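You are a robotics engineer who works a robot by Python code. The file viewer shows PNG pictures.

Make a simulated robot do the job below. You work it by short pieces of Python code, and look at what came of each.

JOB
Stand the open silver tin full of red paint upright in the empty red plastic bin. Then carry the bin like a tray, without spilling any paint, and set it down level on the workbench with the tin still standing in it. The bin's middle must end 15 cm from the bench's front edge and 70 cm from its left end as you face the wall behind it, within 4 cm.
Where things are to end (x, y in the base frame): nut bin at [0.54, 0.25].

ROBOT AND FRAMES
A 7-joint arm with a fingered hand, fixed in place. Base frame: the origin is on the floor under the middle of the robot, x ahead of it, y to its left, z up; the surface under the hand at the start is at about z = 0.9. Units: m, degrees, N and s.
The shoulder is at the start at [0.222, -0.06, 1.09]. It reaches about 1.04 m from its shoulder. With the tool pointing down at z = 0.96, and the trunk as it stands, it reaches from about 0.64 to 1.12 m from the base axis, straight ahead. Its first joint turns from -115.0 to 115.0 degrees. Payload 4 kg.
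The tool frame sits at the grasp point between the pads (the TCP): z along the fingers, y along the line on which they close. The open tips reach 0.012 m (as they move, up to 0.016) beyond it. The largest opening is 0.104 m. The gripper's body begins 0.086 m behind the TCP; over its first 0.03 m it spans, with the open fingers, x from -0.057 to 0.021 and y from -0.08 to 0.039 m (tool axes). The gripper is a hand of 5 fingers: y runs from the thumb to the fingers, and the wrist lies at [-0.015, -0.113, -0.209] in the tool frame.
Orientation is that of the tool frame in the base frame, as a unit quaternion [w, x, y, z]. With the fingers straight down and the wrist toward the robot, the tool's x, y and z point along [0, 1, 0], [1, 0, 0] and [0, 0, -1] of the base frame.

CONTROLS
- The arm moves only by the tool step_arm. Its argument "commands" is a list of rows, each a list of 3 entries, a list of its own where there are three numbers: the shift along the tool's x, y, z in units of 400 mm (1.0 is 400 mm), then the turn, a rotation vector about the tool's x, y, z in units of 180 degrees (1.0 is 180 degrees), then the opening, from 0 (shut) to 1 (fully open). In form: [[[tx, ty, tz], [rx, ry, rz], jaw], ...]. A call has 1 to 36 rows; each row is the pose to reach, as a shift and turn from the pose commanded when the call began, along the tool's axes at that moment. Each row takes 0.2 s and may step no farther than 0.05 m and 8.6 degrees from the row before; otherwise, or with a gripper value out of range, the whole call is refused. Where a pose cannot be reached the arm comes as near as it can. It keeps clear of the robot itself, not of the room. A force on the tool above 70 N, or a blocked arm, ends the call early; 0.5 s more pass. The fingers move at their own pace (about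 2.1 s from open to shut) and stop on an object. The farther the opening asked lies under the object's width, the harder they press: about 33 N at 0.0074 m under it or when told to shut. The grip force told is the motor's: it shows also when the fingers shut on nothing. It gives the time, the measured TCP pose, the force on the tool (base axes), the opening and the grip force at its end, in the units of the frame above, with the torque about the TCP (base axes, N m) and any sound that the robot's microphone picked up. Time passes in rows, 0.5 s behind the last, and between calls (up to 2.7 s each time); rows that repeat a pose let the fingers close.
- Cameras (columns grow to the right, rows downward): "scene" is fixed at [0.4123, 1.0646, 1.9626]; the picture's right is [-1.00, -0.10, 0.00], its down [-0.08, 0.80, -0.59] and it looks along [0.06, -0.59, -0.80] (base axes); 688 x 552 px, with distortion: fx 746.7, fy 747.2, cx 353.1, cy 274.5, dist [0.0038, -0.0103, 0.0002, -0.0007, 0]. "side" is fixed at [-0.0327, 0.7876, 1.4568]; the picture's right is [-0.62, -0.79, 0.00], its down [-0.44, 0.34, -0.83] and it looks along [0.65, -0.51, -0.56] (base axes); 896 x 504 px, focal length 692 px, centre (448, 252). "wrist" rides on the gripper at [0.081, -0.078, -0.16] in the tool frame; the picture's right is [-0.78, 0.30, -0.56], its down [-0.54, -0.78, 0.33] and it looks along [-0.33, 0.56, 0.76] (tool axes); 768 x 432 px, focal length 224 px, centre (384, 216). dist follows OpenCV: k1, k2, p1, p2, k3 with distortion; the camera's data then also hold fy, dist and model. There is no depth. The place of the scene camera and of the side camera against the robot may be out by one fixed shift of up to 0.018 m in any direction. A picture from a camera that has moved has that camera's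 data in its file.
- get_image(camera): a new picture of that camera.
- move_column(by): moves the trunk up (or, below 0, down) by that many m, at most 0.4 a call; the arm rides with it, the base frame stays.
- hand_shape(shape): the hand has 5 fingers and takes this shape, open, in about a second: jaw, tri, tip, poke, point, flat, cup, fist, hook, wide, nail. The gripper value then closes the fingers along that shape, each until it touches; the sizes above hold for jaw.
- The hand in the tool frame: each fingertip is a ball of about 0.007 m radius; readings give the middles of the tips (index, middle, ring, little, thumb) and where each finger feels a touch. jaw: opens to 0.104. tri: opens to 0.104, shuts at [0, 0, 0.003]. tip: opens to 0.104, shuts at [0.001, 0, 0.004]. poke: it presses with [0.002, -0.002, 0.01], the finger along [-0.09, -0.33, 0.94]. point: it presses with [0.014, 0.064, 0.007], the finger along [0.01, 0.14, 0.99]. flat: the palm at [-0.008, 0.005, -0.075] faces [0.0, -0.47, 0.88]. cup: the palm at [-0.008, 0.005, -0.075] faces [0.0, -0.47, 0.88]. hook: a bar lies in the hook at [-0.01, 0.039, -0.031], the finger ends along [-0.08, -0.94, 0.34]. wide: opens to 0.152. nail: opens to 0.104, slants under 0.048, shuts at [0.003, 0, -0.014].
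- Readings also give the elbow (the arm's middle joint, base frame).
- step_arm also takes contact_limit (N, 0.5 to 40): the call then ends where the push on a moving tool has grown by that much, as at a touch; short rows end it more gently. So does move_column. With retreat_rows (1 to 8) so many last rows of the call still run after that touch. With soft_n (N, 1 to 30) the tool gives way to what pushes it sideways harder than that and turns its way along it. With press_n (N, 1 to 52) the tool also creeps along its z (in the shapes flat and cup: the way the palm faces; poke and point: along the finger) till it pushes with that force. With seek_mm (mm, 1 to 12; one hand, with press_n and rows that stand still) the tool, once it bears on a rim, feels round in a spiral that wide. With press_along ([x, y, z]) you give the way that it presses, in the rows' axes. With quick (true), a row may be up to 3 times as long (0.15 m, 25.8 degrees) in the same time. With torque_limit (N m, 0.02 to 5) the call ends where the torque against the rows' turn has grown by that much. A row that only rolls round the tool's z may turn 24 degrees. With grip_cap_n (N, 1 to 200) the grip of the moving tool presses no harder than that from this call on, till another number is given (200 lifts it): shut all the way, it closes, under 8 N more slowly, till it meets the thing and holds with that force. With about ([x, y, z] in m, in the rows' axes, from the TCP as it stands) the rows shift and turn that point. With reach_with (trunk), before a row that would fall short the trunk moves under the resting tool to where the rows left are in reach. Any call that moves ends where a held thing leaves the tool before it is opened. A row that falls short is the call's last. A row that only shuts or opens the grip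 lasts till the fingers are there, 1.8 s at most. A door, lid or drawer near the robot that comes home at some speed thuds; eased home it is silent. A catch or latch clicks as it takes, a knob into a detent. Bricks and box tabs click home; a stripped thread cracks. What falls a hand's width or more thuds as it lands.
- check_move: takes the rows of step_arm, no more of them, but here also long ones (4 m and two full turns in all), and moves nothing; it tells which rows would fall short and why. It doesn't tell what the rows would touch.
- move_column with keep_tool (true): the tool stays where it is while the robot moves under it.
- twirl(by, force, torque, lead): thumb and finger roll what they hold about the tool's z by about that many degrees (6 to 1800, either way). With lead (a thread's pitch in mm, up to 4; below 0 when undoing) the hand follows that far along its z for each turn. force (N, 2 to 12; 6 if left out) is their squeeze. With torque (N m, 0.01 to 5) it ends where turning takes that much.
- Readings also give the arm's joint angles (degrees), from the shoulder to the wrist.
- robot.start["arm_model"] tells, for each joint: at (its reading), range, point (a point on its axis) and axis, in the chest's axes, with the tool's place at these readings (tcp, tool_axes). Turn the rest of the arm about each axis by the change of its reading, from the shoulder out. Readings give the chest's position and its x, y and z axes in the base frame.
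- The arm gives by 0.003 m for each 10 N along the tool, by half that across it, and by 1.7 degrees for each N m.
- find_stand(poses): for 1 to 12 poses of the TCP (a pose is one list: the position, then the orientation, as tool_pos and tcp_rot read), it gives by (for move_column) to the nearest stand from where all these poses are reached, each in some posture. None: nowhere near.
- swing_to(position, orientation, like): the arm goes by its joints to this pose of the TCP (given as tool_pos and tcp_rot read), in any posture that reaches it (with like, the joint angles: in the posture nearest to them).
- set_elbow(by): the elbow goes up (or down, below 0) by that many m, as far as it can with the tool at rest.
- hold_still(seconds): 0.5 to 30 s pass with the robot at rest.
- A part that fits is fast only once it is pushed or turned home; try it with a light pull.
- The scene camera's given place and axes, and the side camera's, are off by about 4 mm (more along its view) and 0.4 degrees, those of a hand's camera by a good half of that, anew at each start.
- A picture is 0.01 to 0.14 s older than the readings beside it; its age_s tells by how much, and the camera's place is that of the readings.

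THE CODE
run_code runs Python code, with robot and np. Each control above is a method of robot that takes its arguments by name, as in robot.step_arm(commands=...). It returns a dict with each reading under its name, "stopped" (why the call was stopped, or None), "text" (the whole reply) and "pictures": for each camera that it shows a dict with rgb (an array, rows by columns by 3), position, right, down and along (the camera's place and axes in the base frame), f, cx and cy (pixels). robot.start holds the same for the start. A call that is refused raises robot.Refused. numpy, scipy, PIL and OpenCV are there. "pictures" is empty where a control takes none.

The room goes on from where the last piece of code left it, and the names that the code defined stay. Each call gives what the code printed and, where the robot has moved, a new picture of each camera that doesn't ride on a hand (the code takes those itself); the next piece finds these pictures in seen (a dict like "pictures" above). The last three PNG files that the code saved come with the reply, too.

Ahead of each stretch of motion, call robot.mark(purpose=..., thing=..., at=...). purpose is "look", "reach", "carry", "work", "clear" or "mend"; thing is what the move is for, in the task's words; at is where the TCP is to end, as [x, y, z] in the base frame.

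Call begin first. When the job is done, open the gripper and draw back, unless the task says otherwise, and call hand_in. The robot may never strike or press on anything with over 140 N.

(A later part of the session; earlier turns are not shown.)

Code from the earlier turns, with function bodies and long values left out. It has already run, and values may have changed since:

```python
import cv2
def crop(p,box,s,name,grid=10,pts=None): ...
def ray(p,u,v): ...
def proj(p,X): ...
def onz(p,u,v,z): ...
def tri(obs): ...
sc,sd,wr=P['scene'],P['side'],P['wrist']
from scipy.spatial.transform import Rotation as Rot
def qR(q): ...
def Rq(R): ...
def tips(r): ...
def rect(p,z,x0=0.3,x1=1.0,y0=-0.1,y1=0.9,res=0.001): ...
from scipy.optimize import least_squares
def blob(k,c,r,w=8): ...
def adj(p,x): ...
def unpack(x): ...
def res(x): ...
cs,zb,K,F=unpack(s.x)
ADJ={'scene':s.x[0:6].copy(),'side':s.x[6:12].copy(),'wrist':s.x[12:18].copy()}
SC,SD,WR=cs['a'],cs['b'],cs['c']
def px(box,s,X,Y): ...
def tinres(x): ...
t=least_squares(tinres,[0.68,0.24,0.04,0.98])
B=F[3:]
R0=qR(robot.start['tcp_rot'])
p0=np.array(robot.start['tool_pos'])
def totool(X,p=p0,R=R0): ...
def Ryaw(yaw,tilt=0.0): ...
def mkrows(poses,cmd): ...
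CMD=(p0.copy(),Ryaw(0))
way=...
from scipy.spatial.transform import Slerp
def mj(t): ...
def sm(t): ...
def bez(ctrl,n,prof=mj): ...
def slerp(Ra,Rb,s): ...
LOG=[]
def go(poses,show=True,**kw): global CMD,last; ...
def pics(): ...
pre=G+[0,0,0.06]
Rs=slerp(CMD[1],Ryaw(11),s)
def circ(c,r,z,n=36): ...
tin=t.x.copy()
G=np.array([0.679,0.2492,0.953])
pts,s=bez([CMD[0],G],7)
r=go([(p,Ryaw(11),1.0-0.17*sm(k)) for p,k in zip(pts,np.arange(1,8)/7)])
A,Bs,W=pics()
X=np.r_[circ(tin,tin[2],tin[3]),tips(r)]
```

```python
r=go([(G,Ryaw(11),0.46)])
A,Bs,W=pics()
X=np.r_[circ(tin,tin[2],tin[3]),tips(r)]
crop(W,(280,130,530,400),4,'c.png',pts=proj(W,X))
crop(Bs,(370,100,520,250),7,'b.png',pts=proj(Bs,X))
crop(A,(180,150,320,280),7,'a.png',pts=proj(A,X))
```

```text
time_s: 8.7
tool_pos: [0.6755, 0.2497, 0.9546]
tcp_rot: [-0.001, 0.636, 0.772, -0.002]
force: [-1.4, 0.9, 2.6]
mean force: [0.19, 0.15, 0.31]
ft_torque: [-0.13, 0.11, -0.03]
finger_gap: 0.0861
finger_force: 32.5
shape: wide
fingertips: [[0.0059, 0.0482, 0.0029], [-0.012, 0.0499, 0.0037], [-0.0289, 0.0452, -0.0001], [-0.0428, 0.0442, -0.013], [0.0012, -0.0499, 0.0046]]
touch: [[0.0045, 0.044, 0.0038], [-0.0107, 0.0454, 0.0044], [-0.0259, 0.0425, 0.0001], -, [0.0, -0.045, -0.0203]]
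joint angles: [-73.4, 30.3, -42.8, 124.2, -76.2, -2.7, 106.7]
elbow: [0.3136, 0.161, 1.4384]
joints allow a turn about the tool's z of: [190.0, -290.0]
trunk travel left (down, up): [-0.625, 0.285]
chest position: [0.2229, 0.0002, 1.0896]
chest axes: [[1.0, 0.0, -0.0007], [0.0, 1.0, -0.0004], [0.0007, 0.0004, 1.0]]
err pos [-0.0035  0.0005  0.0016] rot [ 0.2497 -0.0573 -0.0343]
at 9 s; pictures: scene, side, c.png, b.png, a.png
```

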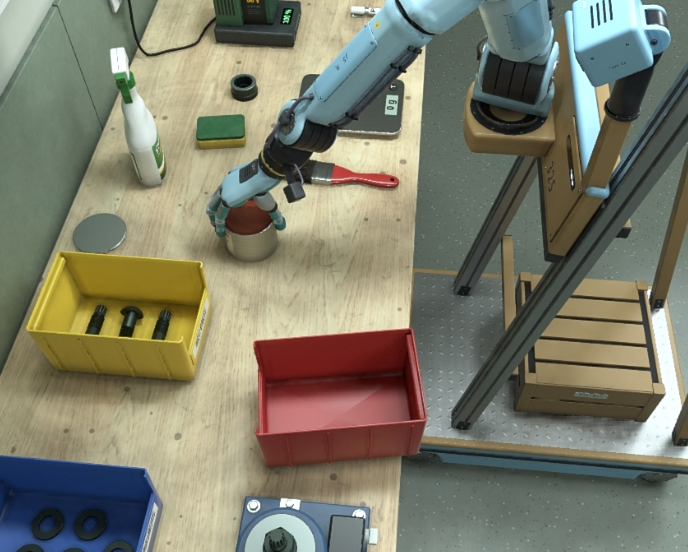

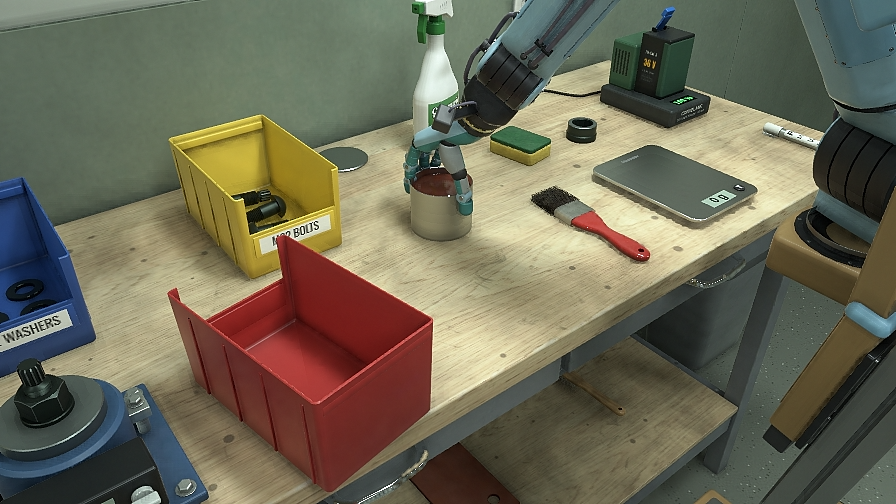

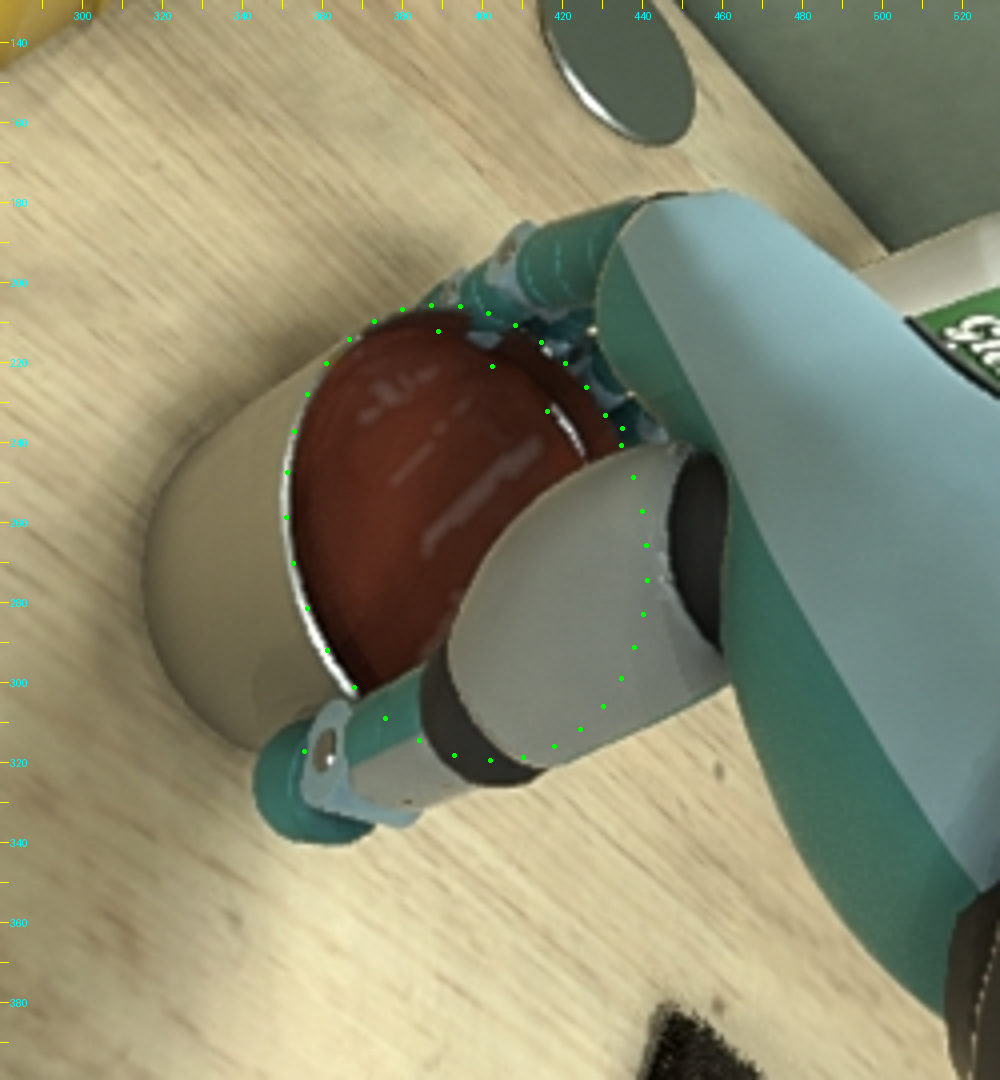

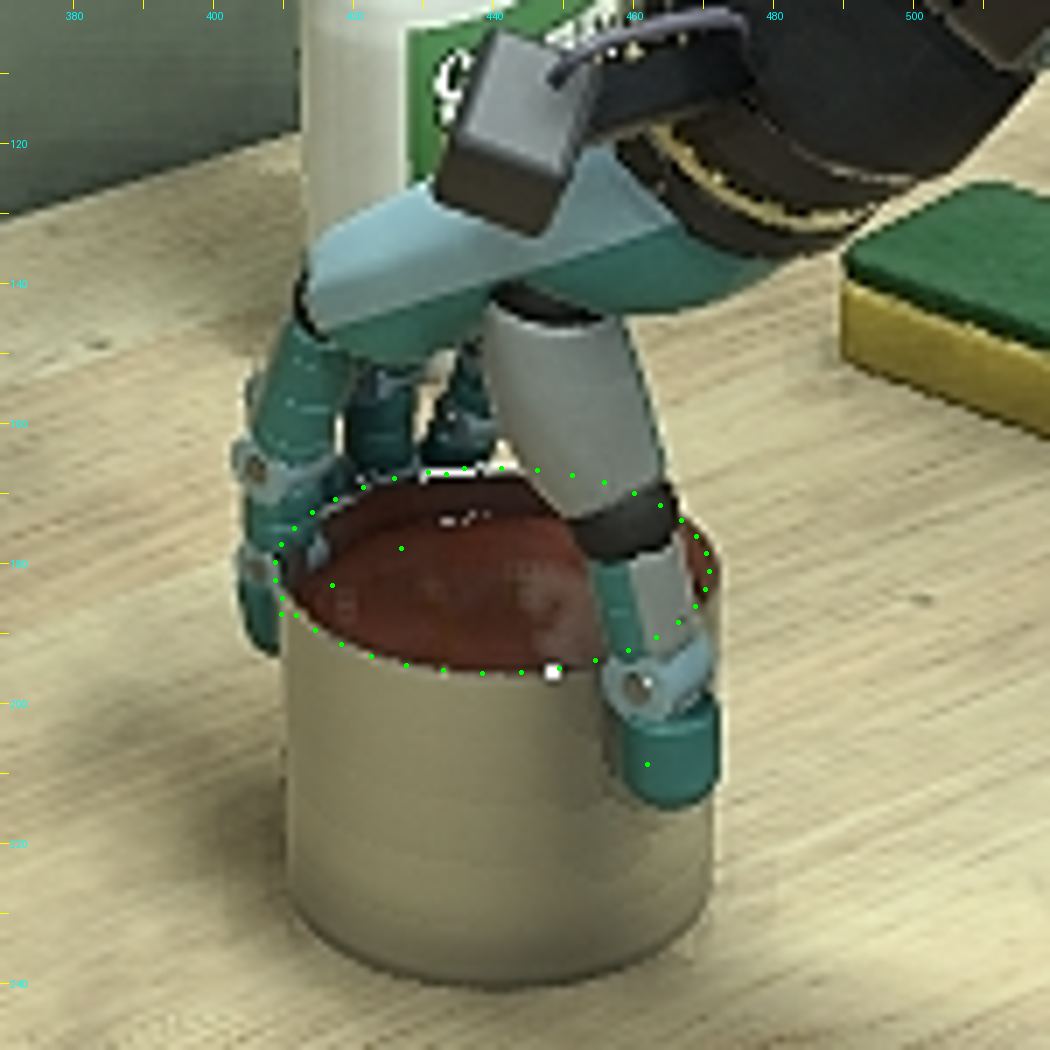

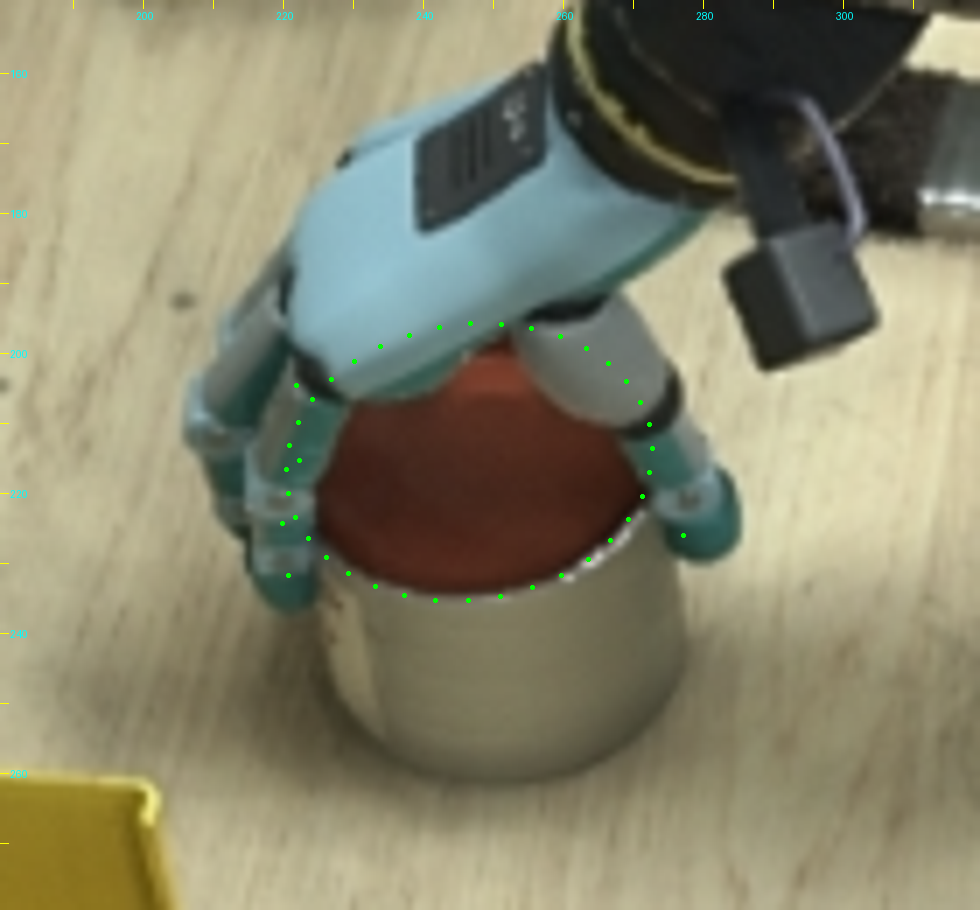

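```python
robot.mark(purpose='carry',thing='tin of red paint',at=[0.484,0.571,0.957])
pts,s=bez([CMD[0],CMD[0]+[0,0,0.035]],8)
r=go([(p,Ryaw(11),0.46) for p in pts])
A,Bs,W=pics()
dz=r['tool_pos'][2]-0.9546
tc=np.array(r['tool_pos'][:2])+[0.6765-0.6755,0.2412-0.2497]
X=np.r_[circ(tc,tin[2],tin[3]+dz),circ(tc,tin[2],zb+dz)]
crop(W,(280,130,530,400),4,'c.png',pts=proj(W,X))
crop(Bs,(370,80,520,250),7,'b.png',pts=proj(Bs,X))
crop(A,(180,140,320,280),7,'a.png',pts=proj(A,X))
```

```text
time_s: 10.5
tool_pos: [0.6776, 0.2492, 0.9894]
tcp_rot: [-0.002, 0.636, 0.772, -0.001]
force: [0.2, 0.3, -4.7]
ft_torque: [0.06, 0.02, 0.03]
finger_gap: 0.0853
finger_force: 32.8
shape: wide
fingertips: [[0.0065, 0.0456, 0.004], [-0.012, 0.0499, 0.0037], [-0.0276, 0.0472, -0.0002], [-0.0434, 0.0418, -0.0129], [0.0008, -0.0485, 0.0042]]
touch: [[0.0062, 0.0432, 0.0042], [-0.0113, 0.0459, 0.0046], [-0.0279, 0.0412, -0.0003], -, [-0.0001, -0.0426, -0.019]]
joint angles: [-50.8, 20.5, -14.7, 123.0, -71.0, 11.6, 94.9]
elbow: [0.3465, 0.0771, 1.4749]
joints allow a turn about the tool's z of: [190.0, -280.0]
trunk travel left (down, up): [-0.625, 0.285]
chest position: [0.2233, 0.0001, 1.0892]
chest axes: [[1.0, 0.0, -0.001], [0.0, 1.0, -0.0003], [0.001, 0.0003, 1.0]]
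err pos [-0.0014  0.      0.0014] rot [ 0.2341  0.1039 -0.0343]
at 12 s; pictures: scene, side, c.png, b.png, a.png
```

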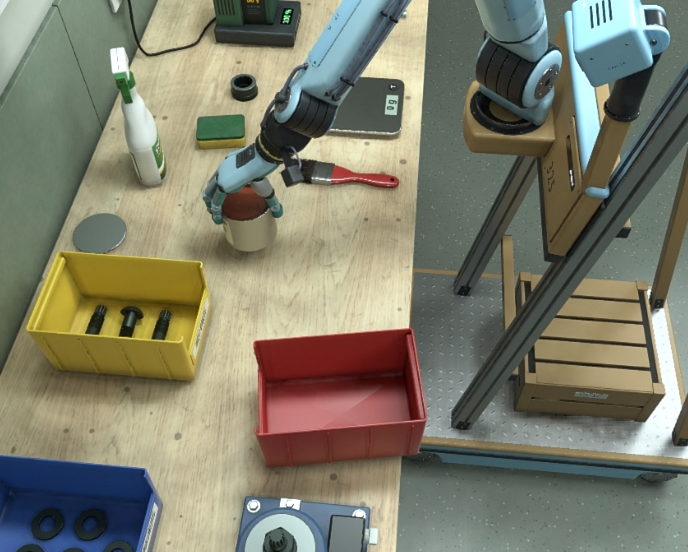

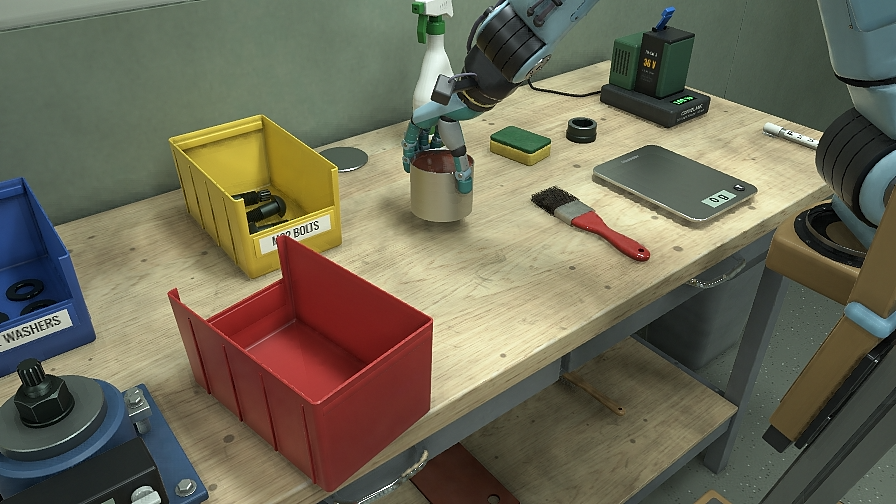

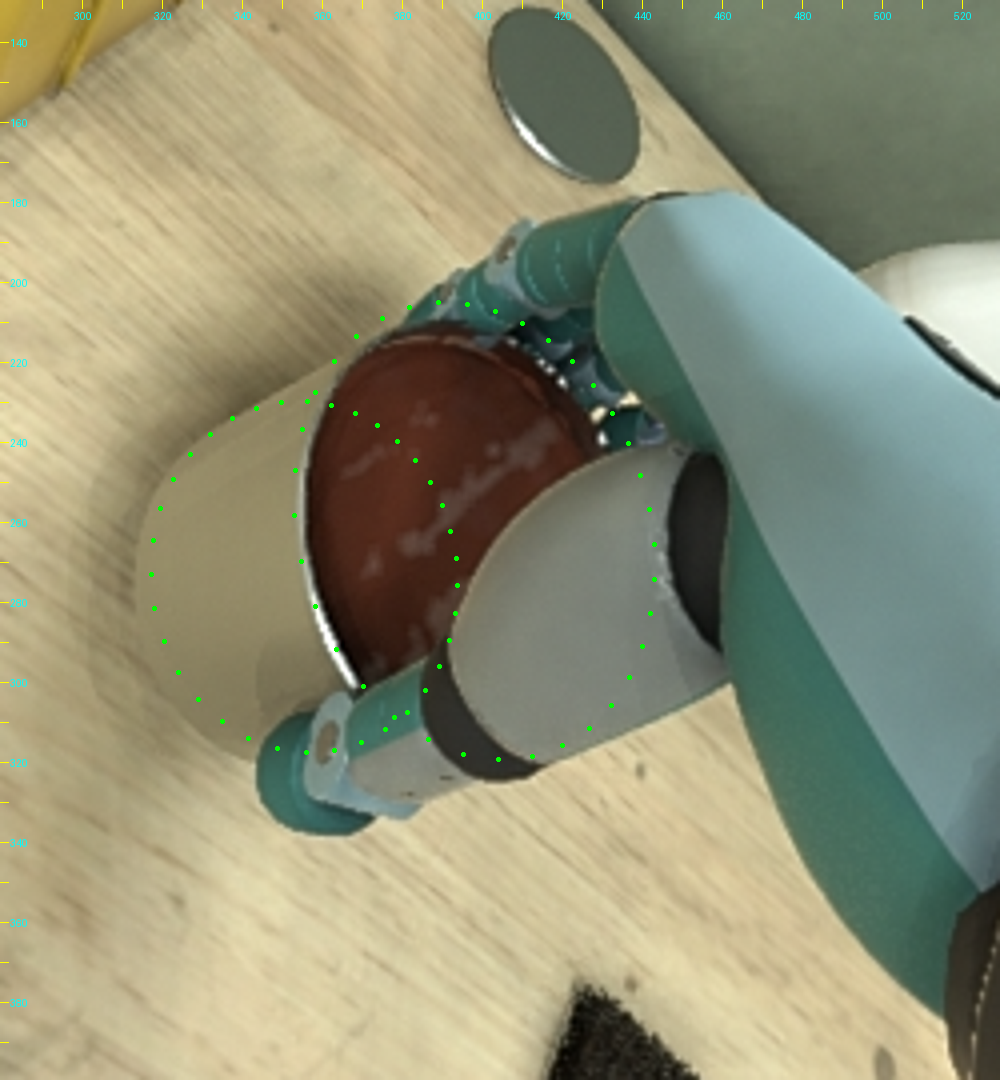

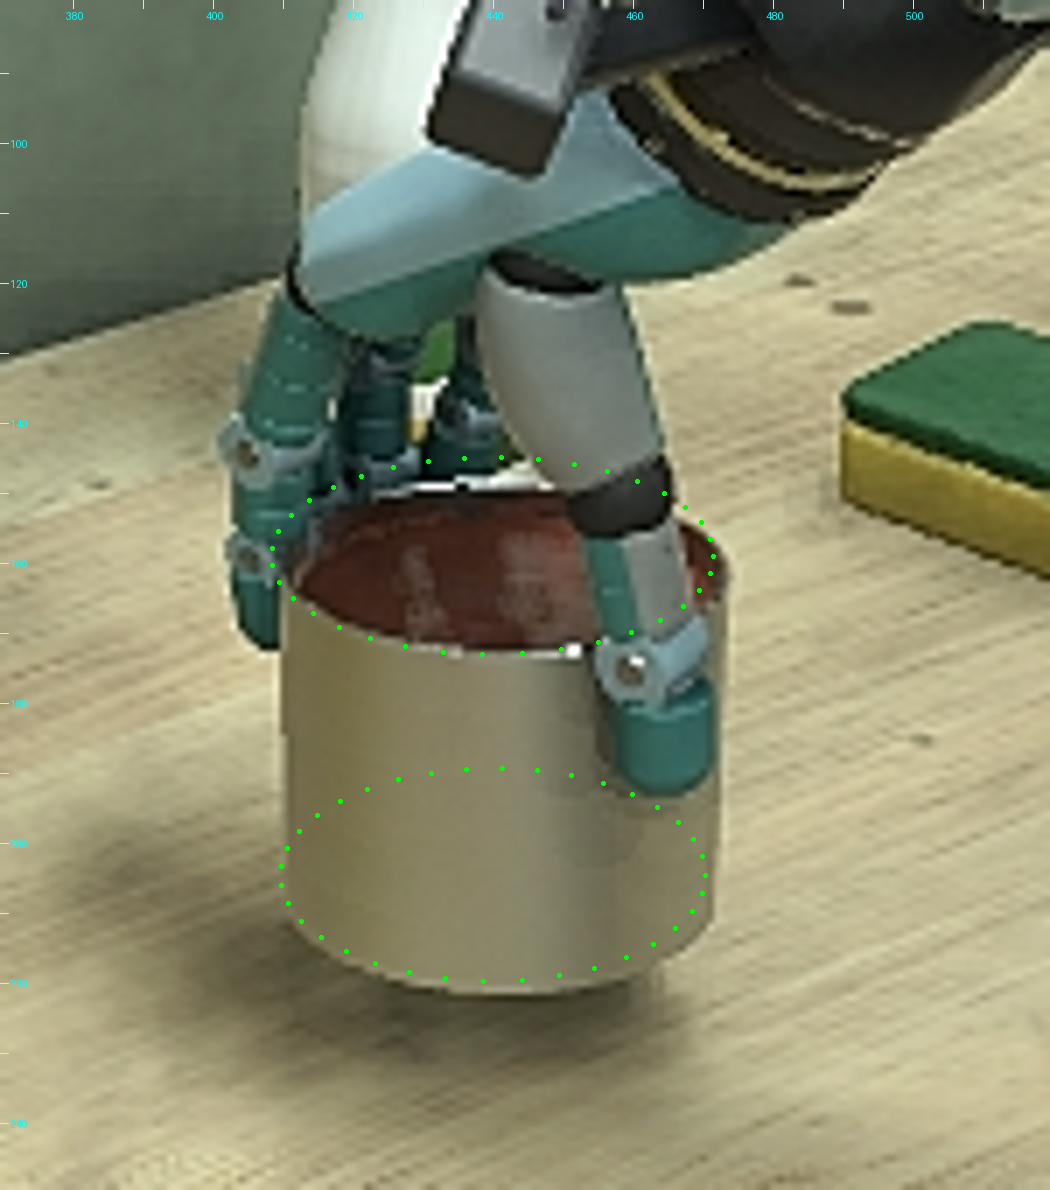

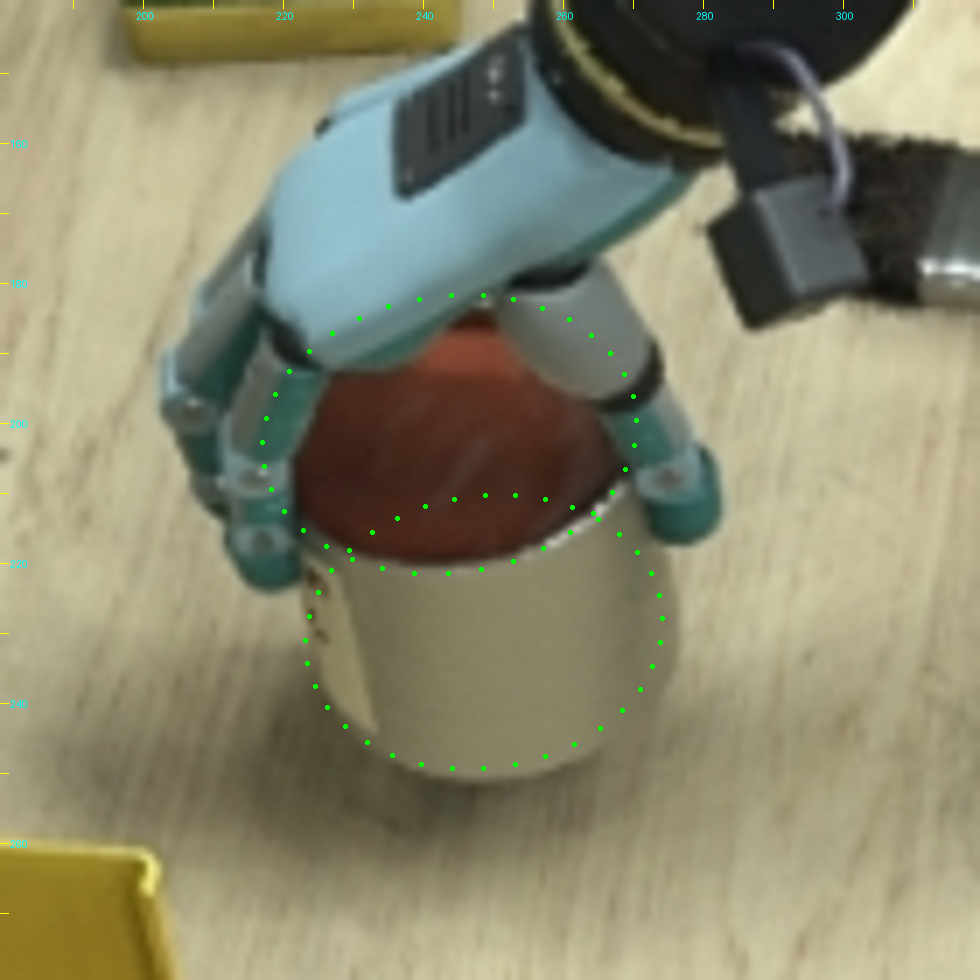

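```python
def fit_tin(obs,x0):
    # obs: list of (cam, top px list, bottom px list); x = top centre xyz, tilt ax, ay (axis lean toward +x,+y)
    a=np.linspace(0,2*np.pi,720)
    def model(x):
        n=np.array([x[3],x[4],1.]);n/=np.linalg.norm(n);e1=np.cross([0,1,0],n);e1/=np.linalg.norm(e1);e2=np.cross(n,e1)
        top=x[:3]+0.0451*(np.cos(a)[:,None]*e1+np.sin(a)[:,None]*e2);return top,top-0.075*n
    def dist(curve,q):
        d=np.linalg.norm(curve-q,axis=1);i=d.argmin();tv=curve[(i+1)%719]-curve[(i-1)%719];tv/=np.linalg.norm(tv);v=q-curve[i];return tv[0]*v[1]-tv[1]*v[0]
    def rs(x):
        T,Bo=model(x);o=[]
        for p,tp,bp in obs:
            ct,cb=proj(p,T),proj(p,Bo)
            o+=[dist(ct,np.array(q)) for q in tp]+[dist(cb,np.array(q)) for q in bp]
        return np.array(o)
    f=least_squares(rs,x0,x_scale=[.001,.001,.001,.02,.02],diff_step=None,loss='soft_l1')
    return f.x,f.fun,model(f.x)
oW=(W,[px((280,130),4,*q) for q in [(440,322),(360,350),(318,420),(303,510),(318,610),(355,685),(540,362),(590,425)]],[px((280,130),4,*q) for q in [(135,580),(150,500),(160,680),(240,755)]])
oB=(Bs,[px((370,80),7,*q) for q in [(460,487),(360,505),(282,575),(350,630),(450,650),(575,652),(728,570),(700,522)]],[px((370,80),7,*q) for q in [(490,995),(350,965),(640,972),(708,925)]])
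oA=(A,[px((180,140),7,*q) for q in [(420,568),(330,545),(550,543),(620,488),(480,312)]],[px((180,140),7,*q) for q in [(485,783),(380,755),(600,750),(665,685)]])
x,f,(Tp,Bo)=fit_tin([oW,oB,oA],[0.678,0.24,1.007,0.0,0.0]);print(x,np.degrees(x[3:]),np.round(f,1))
for o in (oW,oB,oA):
    x1,f1,_=fit_tin([o],x);print(x1,np.degrees(x1[3:]))
A,Bs,W=pics()
crop(W,(330,190,460,320),8,'c.png',pts=proj(W,Tp[::20]))
crop(Bs,(400,130,485,230),10,'b.png',pts=proj(Bs,np.r_[Tp[::20],Bo[::20]]))
```

```text
[ 0.6777  0.2379  1.0046  0.0454 -0.0601] [ 2.6007 -3.4443] [-0.4  0.5 -0.3 -0.3  0.1  0.2 -0.3 -0.8 -0.3  0.3 -0.5 -0.2  0.2  0.1  0.6  0.2 -0.4 -0.2  0.3  1.6 -0.1 -0.2 -0.4  0.1 -0.1  0.1  0.2  0.3 -0.7
  0.6  0.1  0.3  0. ]
[ 0.6783  0.2376  1.0034  0.0452 -0.0634] [ 2.5901 -3.6353]
[ 0.6746  0.2407  1.0076  0.0558 -0.0378] [ 3.1999 -2.1665]
[ 0.6788  0.2339  0.999   0.0438 -0.0727] [ 2.5075 -4.1644]
at 13 s; pictures: c.png, b.png
```

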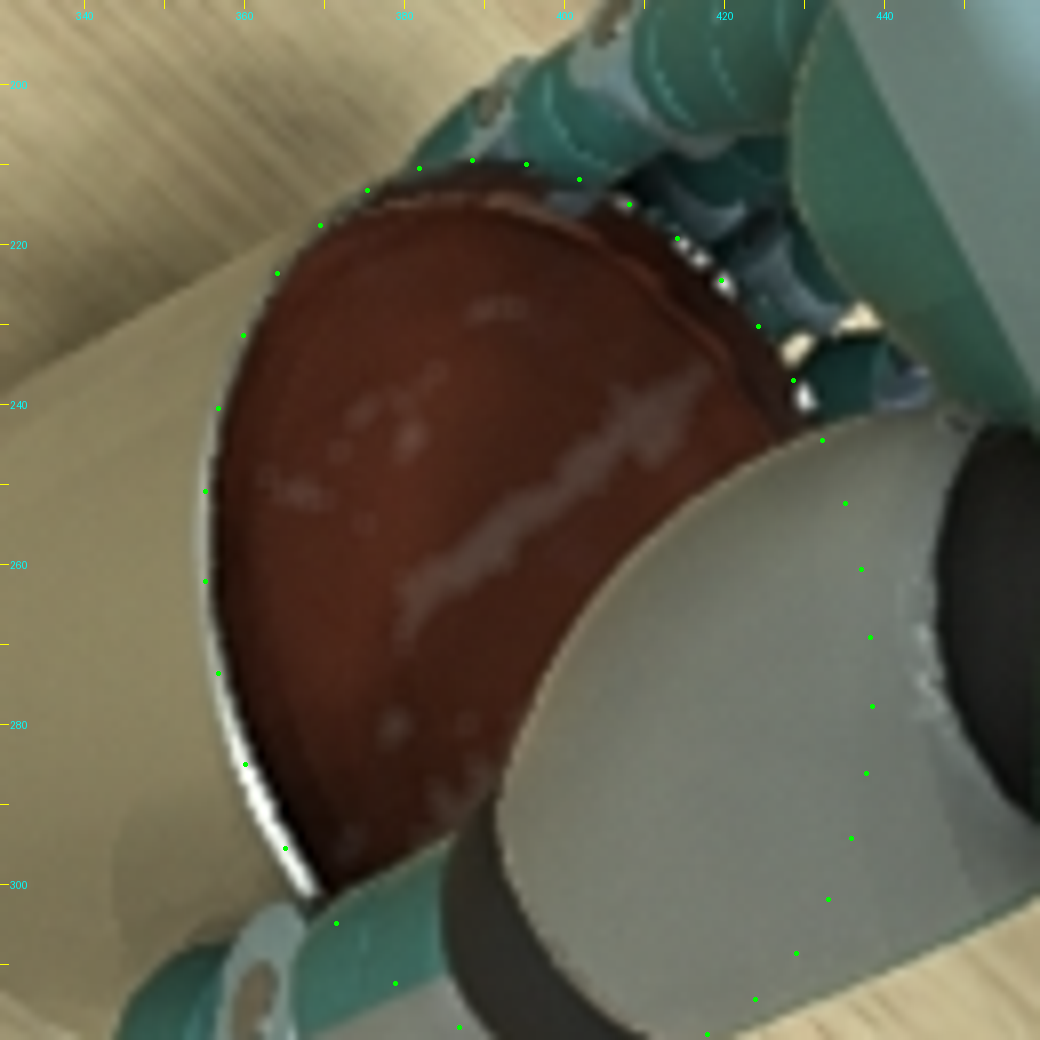

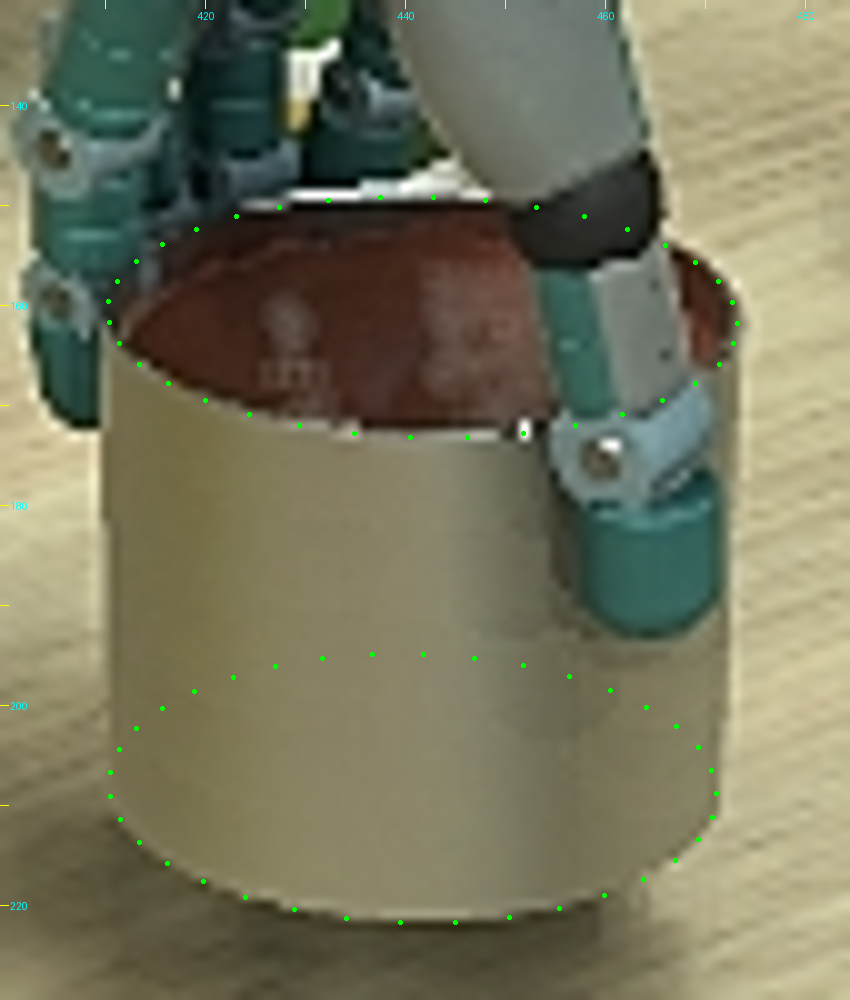

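```python
W1=W
def shift(a,b,box):
    x0,y0,x1,y1=box
    ga=cv2.cvtColor(a['rgb'],cv2.COLOR_RGB2GRAY)[y0:y1,x0:x1].astype(np.float32);gb=cv2.cvtColor(b['rgb'],cv2.COLOR_RGB2GRAY)[y0:y1,x0:x1].astype(np.float32)
    M=np.eye(2,3,dtype=np.float32)
    _,M=cv2.findTransformECC(ga,gb,M,cv2.MOTION_TRANSLATION,(3,100,1e-5),None,3);return M[:,2]
for i in range(6):
    rr=robot.get_image(camera='wrist');W2=rr['pictures']['wrist']
    print(rr.get('time_s'),shift(W1,W2,(345,225,366,295)),shift(W1,W2,(305,235,335,305)),rr.get('finger_gap'),rr.get('touch'))
```

```text
None [ 0.0023 -0.0035] [ 0.0233 -0.018 ] None None
None [-0.0012  0.0211] [-0.0133 -0.0078] None None
None [0.0045 0.0037] [ 0.0096 -0.0115] None None
None [-0.0025  0.0093] [-0.0093 -0.0131] None None
None [-0.0015  0.0014] [0.0133 0.0121] None None
None [-0.0002  0.004 ] [-0.0119  0.0037] None None
at 13 s; pictures: none, as the robot has not moved
```

```python
pc,Rc=np.array(last['tool_pos']),qR(last['tcp_rot'])
b1=lambda *q:px((400,130),10,*q); c1=lambda *q:px((330,190),8,*q); a1=lambda *q:px((180,140),7,*q); c2=lambda *q:px((280,130),4,*q)
for n,o in {'index DIP':[(A,*a1(262,541)),(Bs,*b1(55,298)),(W,*c1(491,103))],
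 'index PIP':[(A,*a1(257,476)),(Bs,*b1(54,152)),(W,*c2(507,248))],
 'thumb DIP':[(A,*a1(670,477)),(Bs,*b1(601,461)),(W,*c2(328,741))],
 'thumb MCP':[(A,*a1(622,372)),(Bs,*b1(590,205)),(W,*c2(490,700))],
 'middle PIP':[(A,*a1(189,410)),(Bs,*px((370,80),7,252,375))]}.items():
    X,e=tri(o);print(n,totool(X,pc,Rc),e)
print(totool(W['position'],pc,Rc))
```

```text
index DIP [ 0.0155  0.0452 -0.0118] [0.0002, 0.0003, 0.0004]
index PIP [ 0.0173  0.0428 -0.0366] [0.0004, 0.0002, 0.0002]
thumb DIP [ 0.0095 -0.0528 -0.0169] [0.0004, 0.0002, 0.0003]
thumb MCP [ 0.0042 -0.045  -0.0504] [0.0006, 0.0007, 0.0002]
middle PIP [ 0.0006  0.0578 -0.044 ] [0.0004, 0.0004]
[ 0.0822 -0.0797 -0.1582]
at 13 s; pictures: none, as the robot has not moved
```

```python
n=np.array([x[3],x[4],1.]);n/=np.linalg.norm(n)
ax=np.cross(n,[0,0,1.]);Rfix=Rot.from_rotvec(ax/np.linalg.norm(ax)*np.arcsin(np.linalg.norm(ax))).as_matrix()
Rt=Rfix@Ryaw(11)
top_rel=Rfix@(x[:3]-pc);print('top rel',top_rel)
yawB=11.08;u=np.array([np.cos(np.radians(yawB)),np.sin(np.radians(yawB)),0]);v=np.array([-u[1],u[0],0]);cB=B.mean(0);cB[2]=zb
tin_goal=cB-0.011*v
over=np.r_[tin_goal[:2]-top_rel[:2],1.100];print(over)
pts,s=bez([CMD[0],CMD[0]+[0,0,0.15],[0.61,0.36,1.13],[0.50,0.54,1.125],over],27)
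k=np.arange(1,28)/27
Rs=slerp(CMD[1],Rt,sm(k/0.3))
acc=np.diff(np.r_[[CMD[0]],[CMD[0]],pts,[pts[-1]]],2,axis=0)/0.04;print('max horiz acc',np.linalg.norm(acc[:,:2],axis=1).max())
for p in pts:
    c=p+top_rel;dv=(c-cB)@v
    if dv+0.045>-0.085: assert c[2]-0.075>1.023+0.015,(p,c)
print(pts[::3])
r=go([(p,R,0.46) for p,R in zip(pts,Rs)])
A,Bs,W=pics()
def binpts(c,yaw,z0,L=0.2283,Wd=0.1445,H=0.124,n=8):
    uu=np.array([np.cos(np.radians(yaw)),np.sin(np.radians(yaw)),0]);vv=np.array([-uu[1],uu[0],0]);o=[]
    cs=[(1,-1),(-1,-1),(-1,1),(1,1)]
    for i in range(3):
        for f in np.linspace(0,1,n+1):
            a=np.array(cs[i])*(1-f)+np.array(cs[i+1])*f;o.append([*(c[:2]+a[0]*L/2*uu[:2]+a[1]*Wd/2*vv[:2]),z0+H])
    return np.array(o)
tc=np.array(r['tool_pos'])+top_rel
X=np.r_[circ(tc,0.045,tc[2]),circ(tc,0.045,tc[2]-0.075),binpts(cB,yawB,zb)]
crop(W,(130,100,530,432),3,'c.png',pts=proj(W,X))
crop(Bs,(140,110,460,504),3,'b.png',pts=proj(Bs,X))
crop(A,(235,260,445,485),5,'a.png',pts=proj(A,X))
```

```text
top rel [-0.0006 -0.0104  0.0159]
[0.486  0.5691 1.1   ]
max horiz acc 0.15777921099119435
[[0.679  0.2492 0.9882]
 [0.6788 0.2495 0.9996]
 [0.6751 0.2555 1.0385]
 [0.6525 0.2919 1.0915]
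 [0.6081 0.3641 1.1176]
 [0.5602 0.4428 1.1218]
 [0.5202 0.5092 1.1167]
 [0.4953 0.5519 1.1081]
 [0.4865 0.5679 1.1009]]
time_s: 19.2
tool_pos: [0.4837, 0.5695, 1.1011]
tcp_rot: [0.035, 0.637, 0.77, -0.007]
force: [0.2, -0.4, -5.3]
ft_torque: [0.06, 0.03, 0.01]
finger_gap: 0.0856
finger_force: 33.0
shape: wide
fingertips: [[0.0067, 0.0471, 0.0046], [-0.012, 0.0499, 0.0037], [-0.0276, 0.0472, -0.0002], [-0.0434, 0.0418, -0.0129], [0.0008, -0.0485, 0.0042]]
touch: [[0.0064, 0.0434, 0.0036], [-0.0105, 0.0458, 0.0036], [-0.0269, 0.0428, 0.0005], -, [-0.0003, -0.0424, -0.0193]]
joint angles: [-72.7, 32.6, 6.0, 81.9, -47.1, 60.8, 87.4]
elbow: [0.2981, 0.1912, 1.4262]
joints allow a turn about the tool's z of: [70.0, -180.0]
trunk travel left (down, up): [-0.625, 0.285]
chest position: [0.2231, 0.0007, 1.0892]
chest axes: [[1.0, 0.0, -0.0008], [0.0, 1.0, -0.0009], [0.0008, 0.0009, 1.0]]
err pos [-0.0023  0.0004  0.0011] rot [-0.0337  0.2607  0.2055]
at 19 s; pictures: scene, side, c.png, b.png, a.png
```

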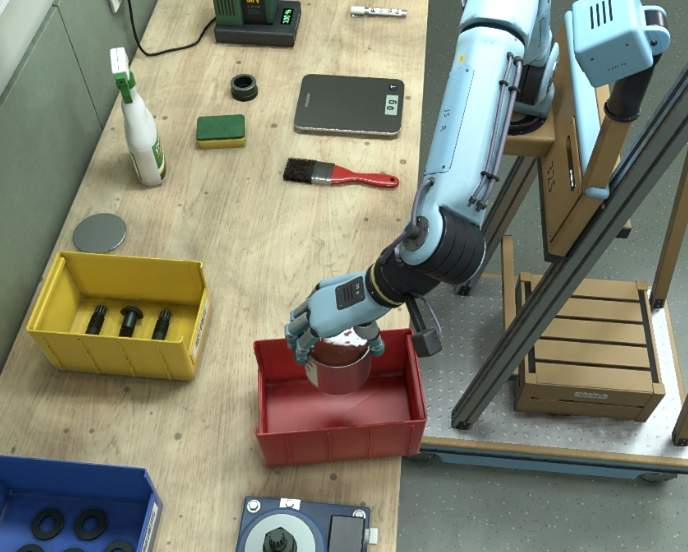

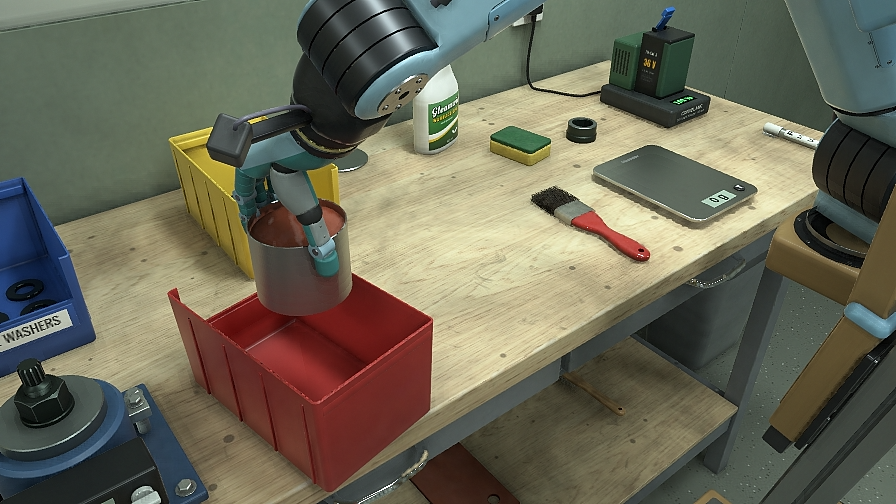

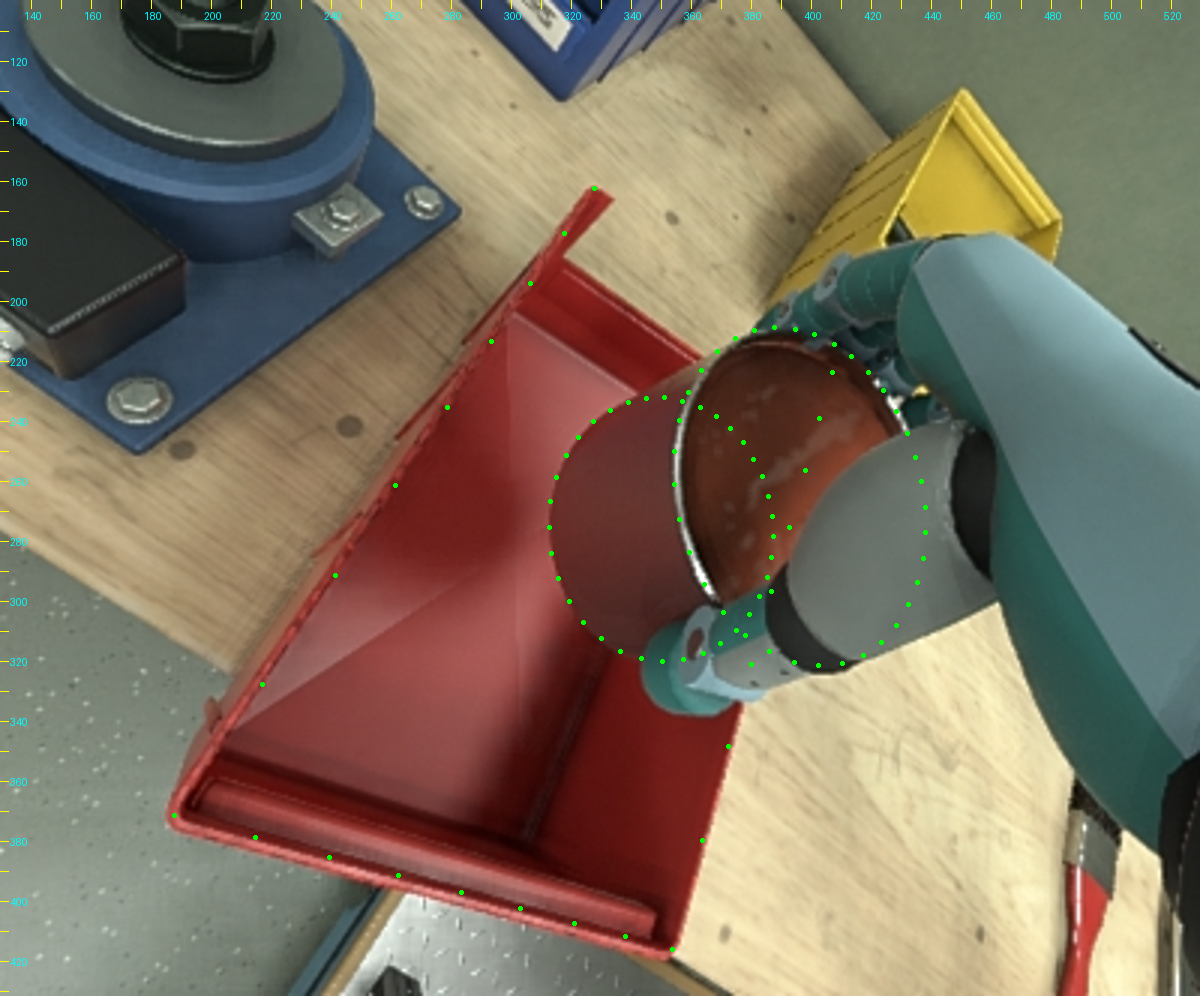

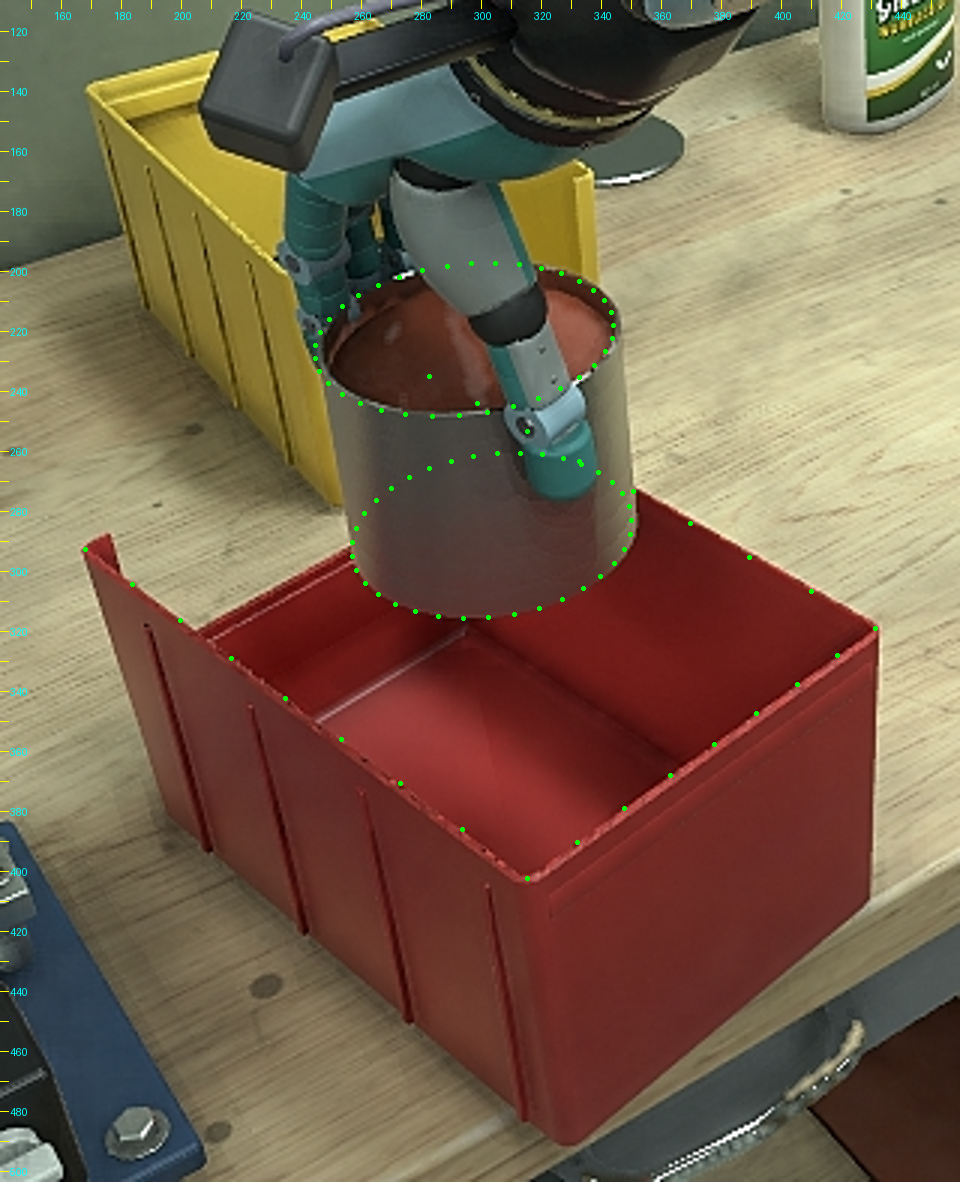

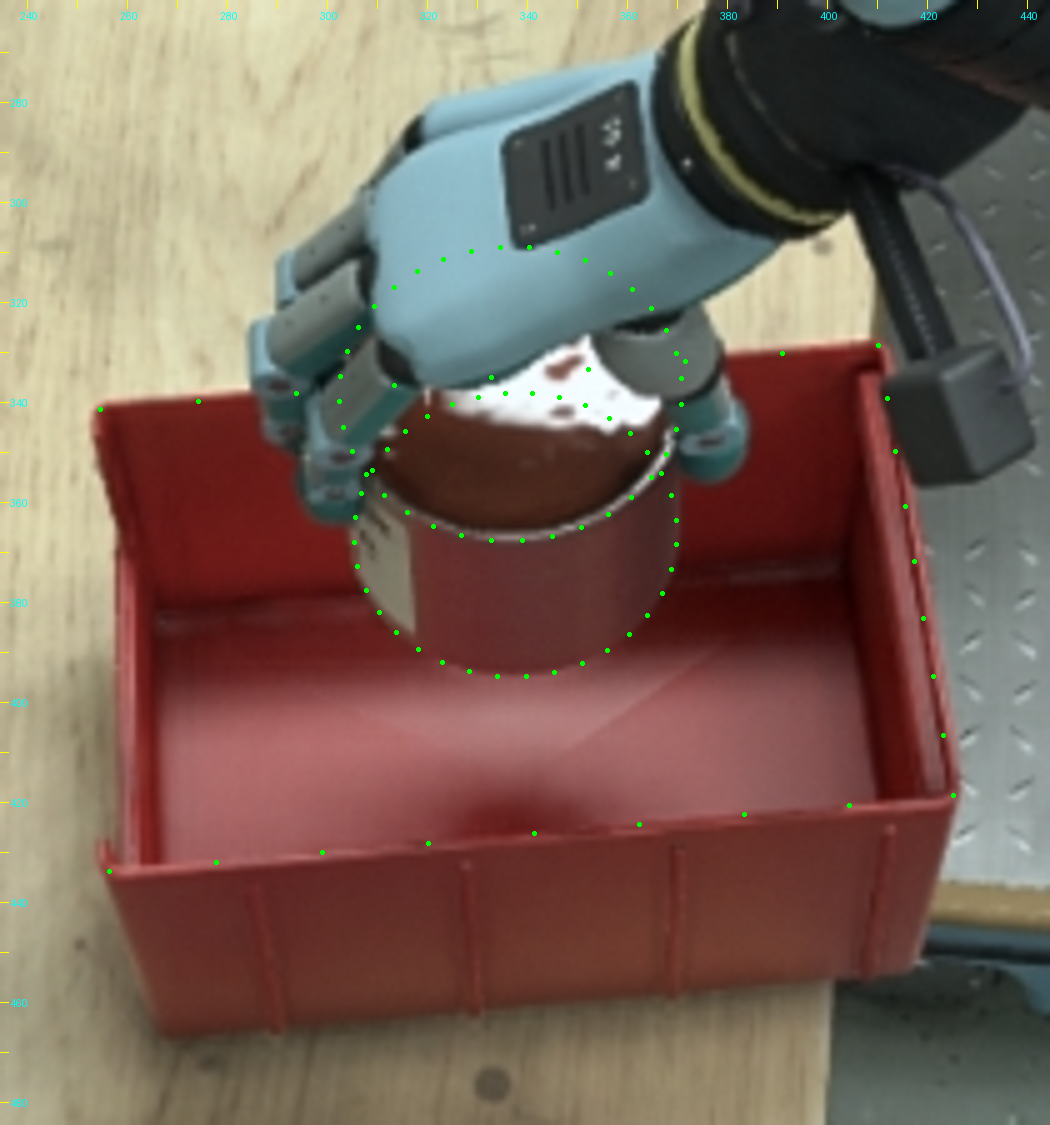

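```python
low=np.r_[over[:2],0.968]
pts,s=bez([CMD[0],low],13)
r=go([(p,Rt,0.46) for p in pts])
r=go([(low-[0,0,0.002*i],Rt,0.46) for i in range(1,8)],contact_limit=3.5)
A,Bs,W=pics()
tc=np.array(r['tool_pos'])+top_rel
X=np.r_[circ(tc,0.045,tc[2]),circ(tc,0.045,tc[2]-0.075)]
crop(W,(200,100,530,432),3,'c.png',pts=proj(W,X))
crop(Bs,(140,180,460,504),3,'b.png')
```

```text
time_s: 22.0
tool_pos: [0.4843, 0.5694, 0.9695]
tcp_rot: [0.035, 0.637, 0.77, -0.007]
force: [-0.5, -0.3, -5.7]
ft_torque: [0.04, -0.01, -0.02]
finger_gap: 0.0859
finger_force: 33.0
shape: wide
fingertips: [[0.0067, 0.0471, 0.0046], [-0.012, 0.0499, 0.0037], [-0.0276, 0.0472, -0.0002], [-0.0434, 0.0418, -0.0129], [0.0008, -0.0485, 0.0042]]
touch: [[0.0061, 0.0425, 0.0041], [-0.0107, 0.046, 0.0032], [-0.0271, 0.0434, 0.0001], -, [-0.0001, -0.042, -0.0191]]
joint angles: [-75.4, 40.6, 1.8, 89.3, -53.3, 49.3, 100.4]
elbow: [0.2995, 0.2345, 1.3866]
joints allow a turn about the tool's z of: [90.0, -200.0]
trunk travel left (down, up): [-0.625, 0.285]
chest position: [0.2221, 0.002, 1.0899]
chest axes: [[1.0, 0.0, -0.0008], [0.0, 1.0, -0.001], [0.0008, 0.001, 1.0]]
err pos [-0.0017  0.0003  0.0015] rot [-0.0337  0.2607  0.2055]
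STOPPED stopped in row 6: the force on the tool changed by as much as was asked; the commanded pose now lies on the row's line, as far along as the tool got
time_s: 23.7
tool_pos: [0.4837, 0.5698, 0.961]
tcp_rot: [0.035, 0.636, 0.771, -0.009]
force: [-0.5, 0.2, -4.7]
ft_torque: [0.03, 0.01, -0.01]
finger_gap: 0.0859
finger_force: 32.7
shape: wide
fingertips: [[0.0067, 0.0471, 0.0046], [-0.012, 0.0499, 0.0037], [-0.0285, 0.0481, -0.0007], [-0.0434, 0.0418, -0.0129], [0.0008, -0.0485, 0.0042]]
touch: [[0.0063, 0.043, 0.0042], [-0.0109, 0.0458, 0.0034], [-0.0274, 0.044, 0.0006], -, [-0.0011, -0.0422, -0.0199]]
joint angles: [-75.5, 41.1, 1.5, 89.5, -53.6, 48.7, 101.0]
elbow: [0.2998, 0.2388, 1.386]
joints allow a turn about the tool's z of: [100.0, -200.0]
trunk travel left (down, up): [-0.625, 0.285]
chest position: [0.2221, 0.002, 1.0899]
chest axes: [[1.0, 0.0, -0.0008], [0.0, 1.0, -0.001], [0.0008, 0.001, 1.0]]
stopped in row 6: the force on the tool changed by as much as was asked; the commanded pose now lies on the row's line, as far along as the tool got
err pos [0. 0. 0.] rot [0. 0. 0.]
at 24 s; pictures: scene, side, c.png, b.png
```

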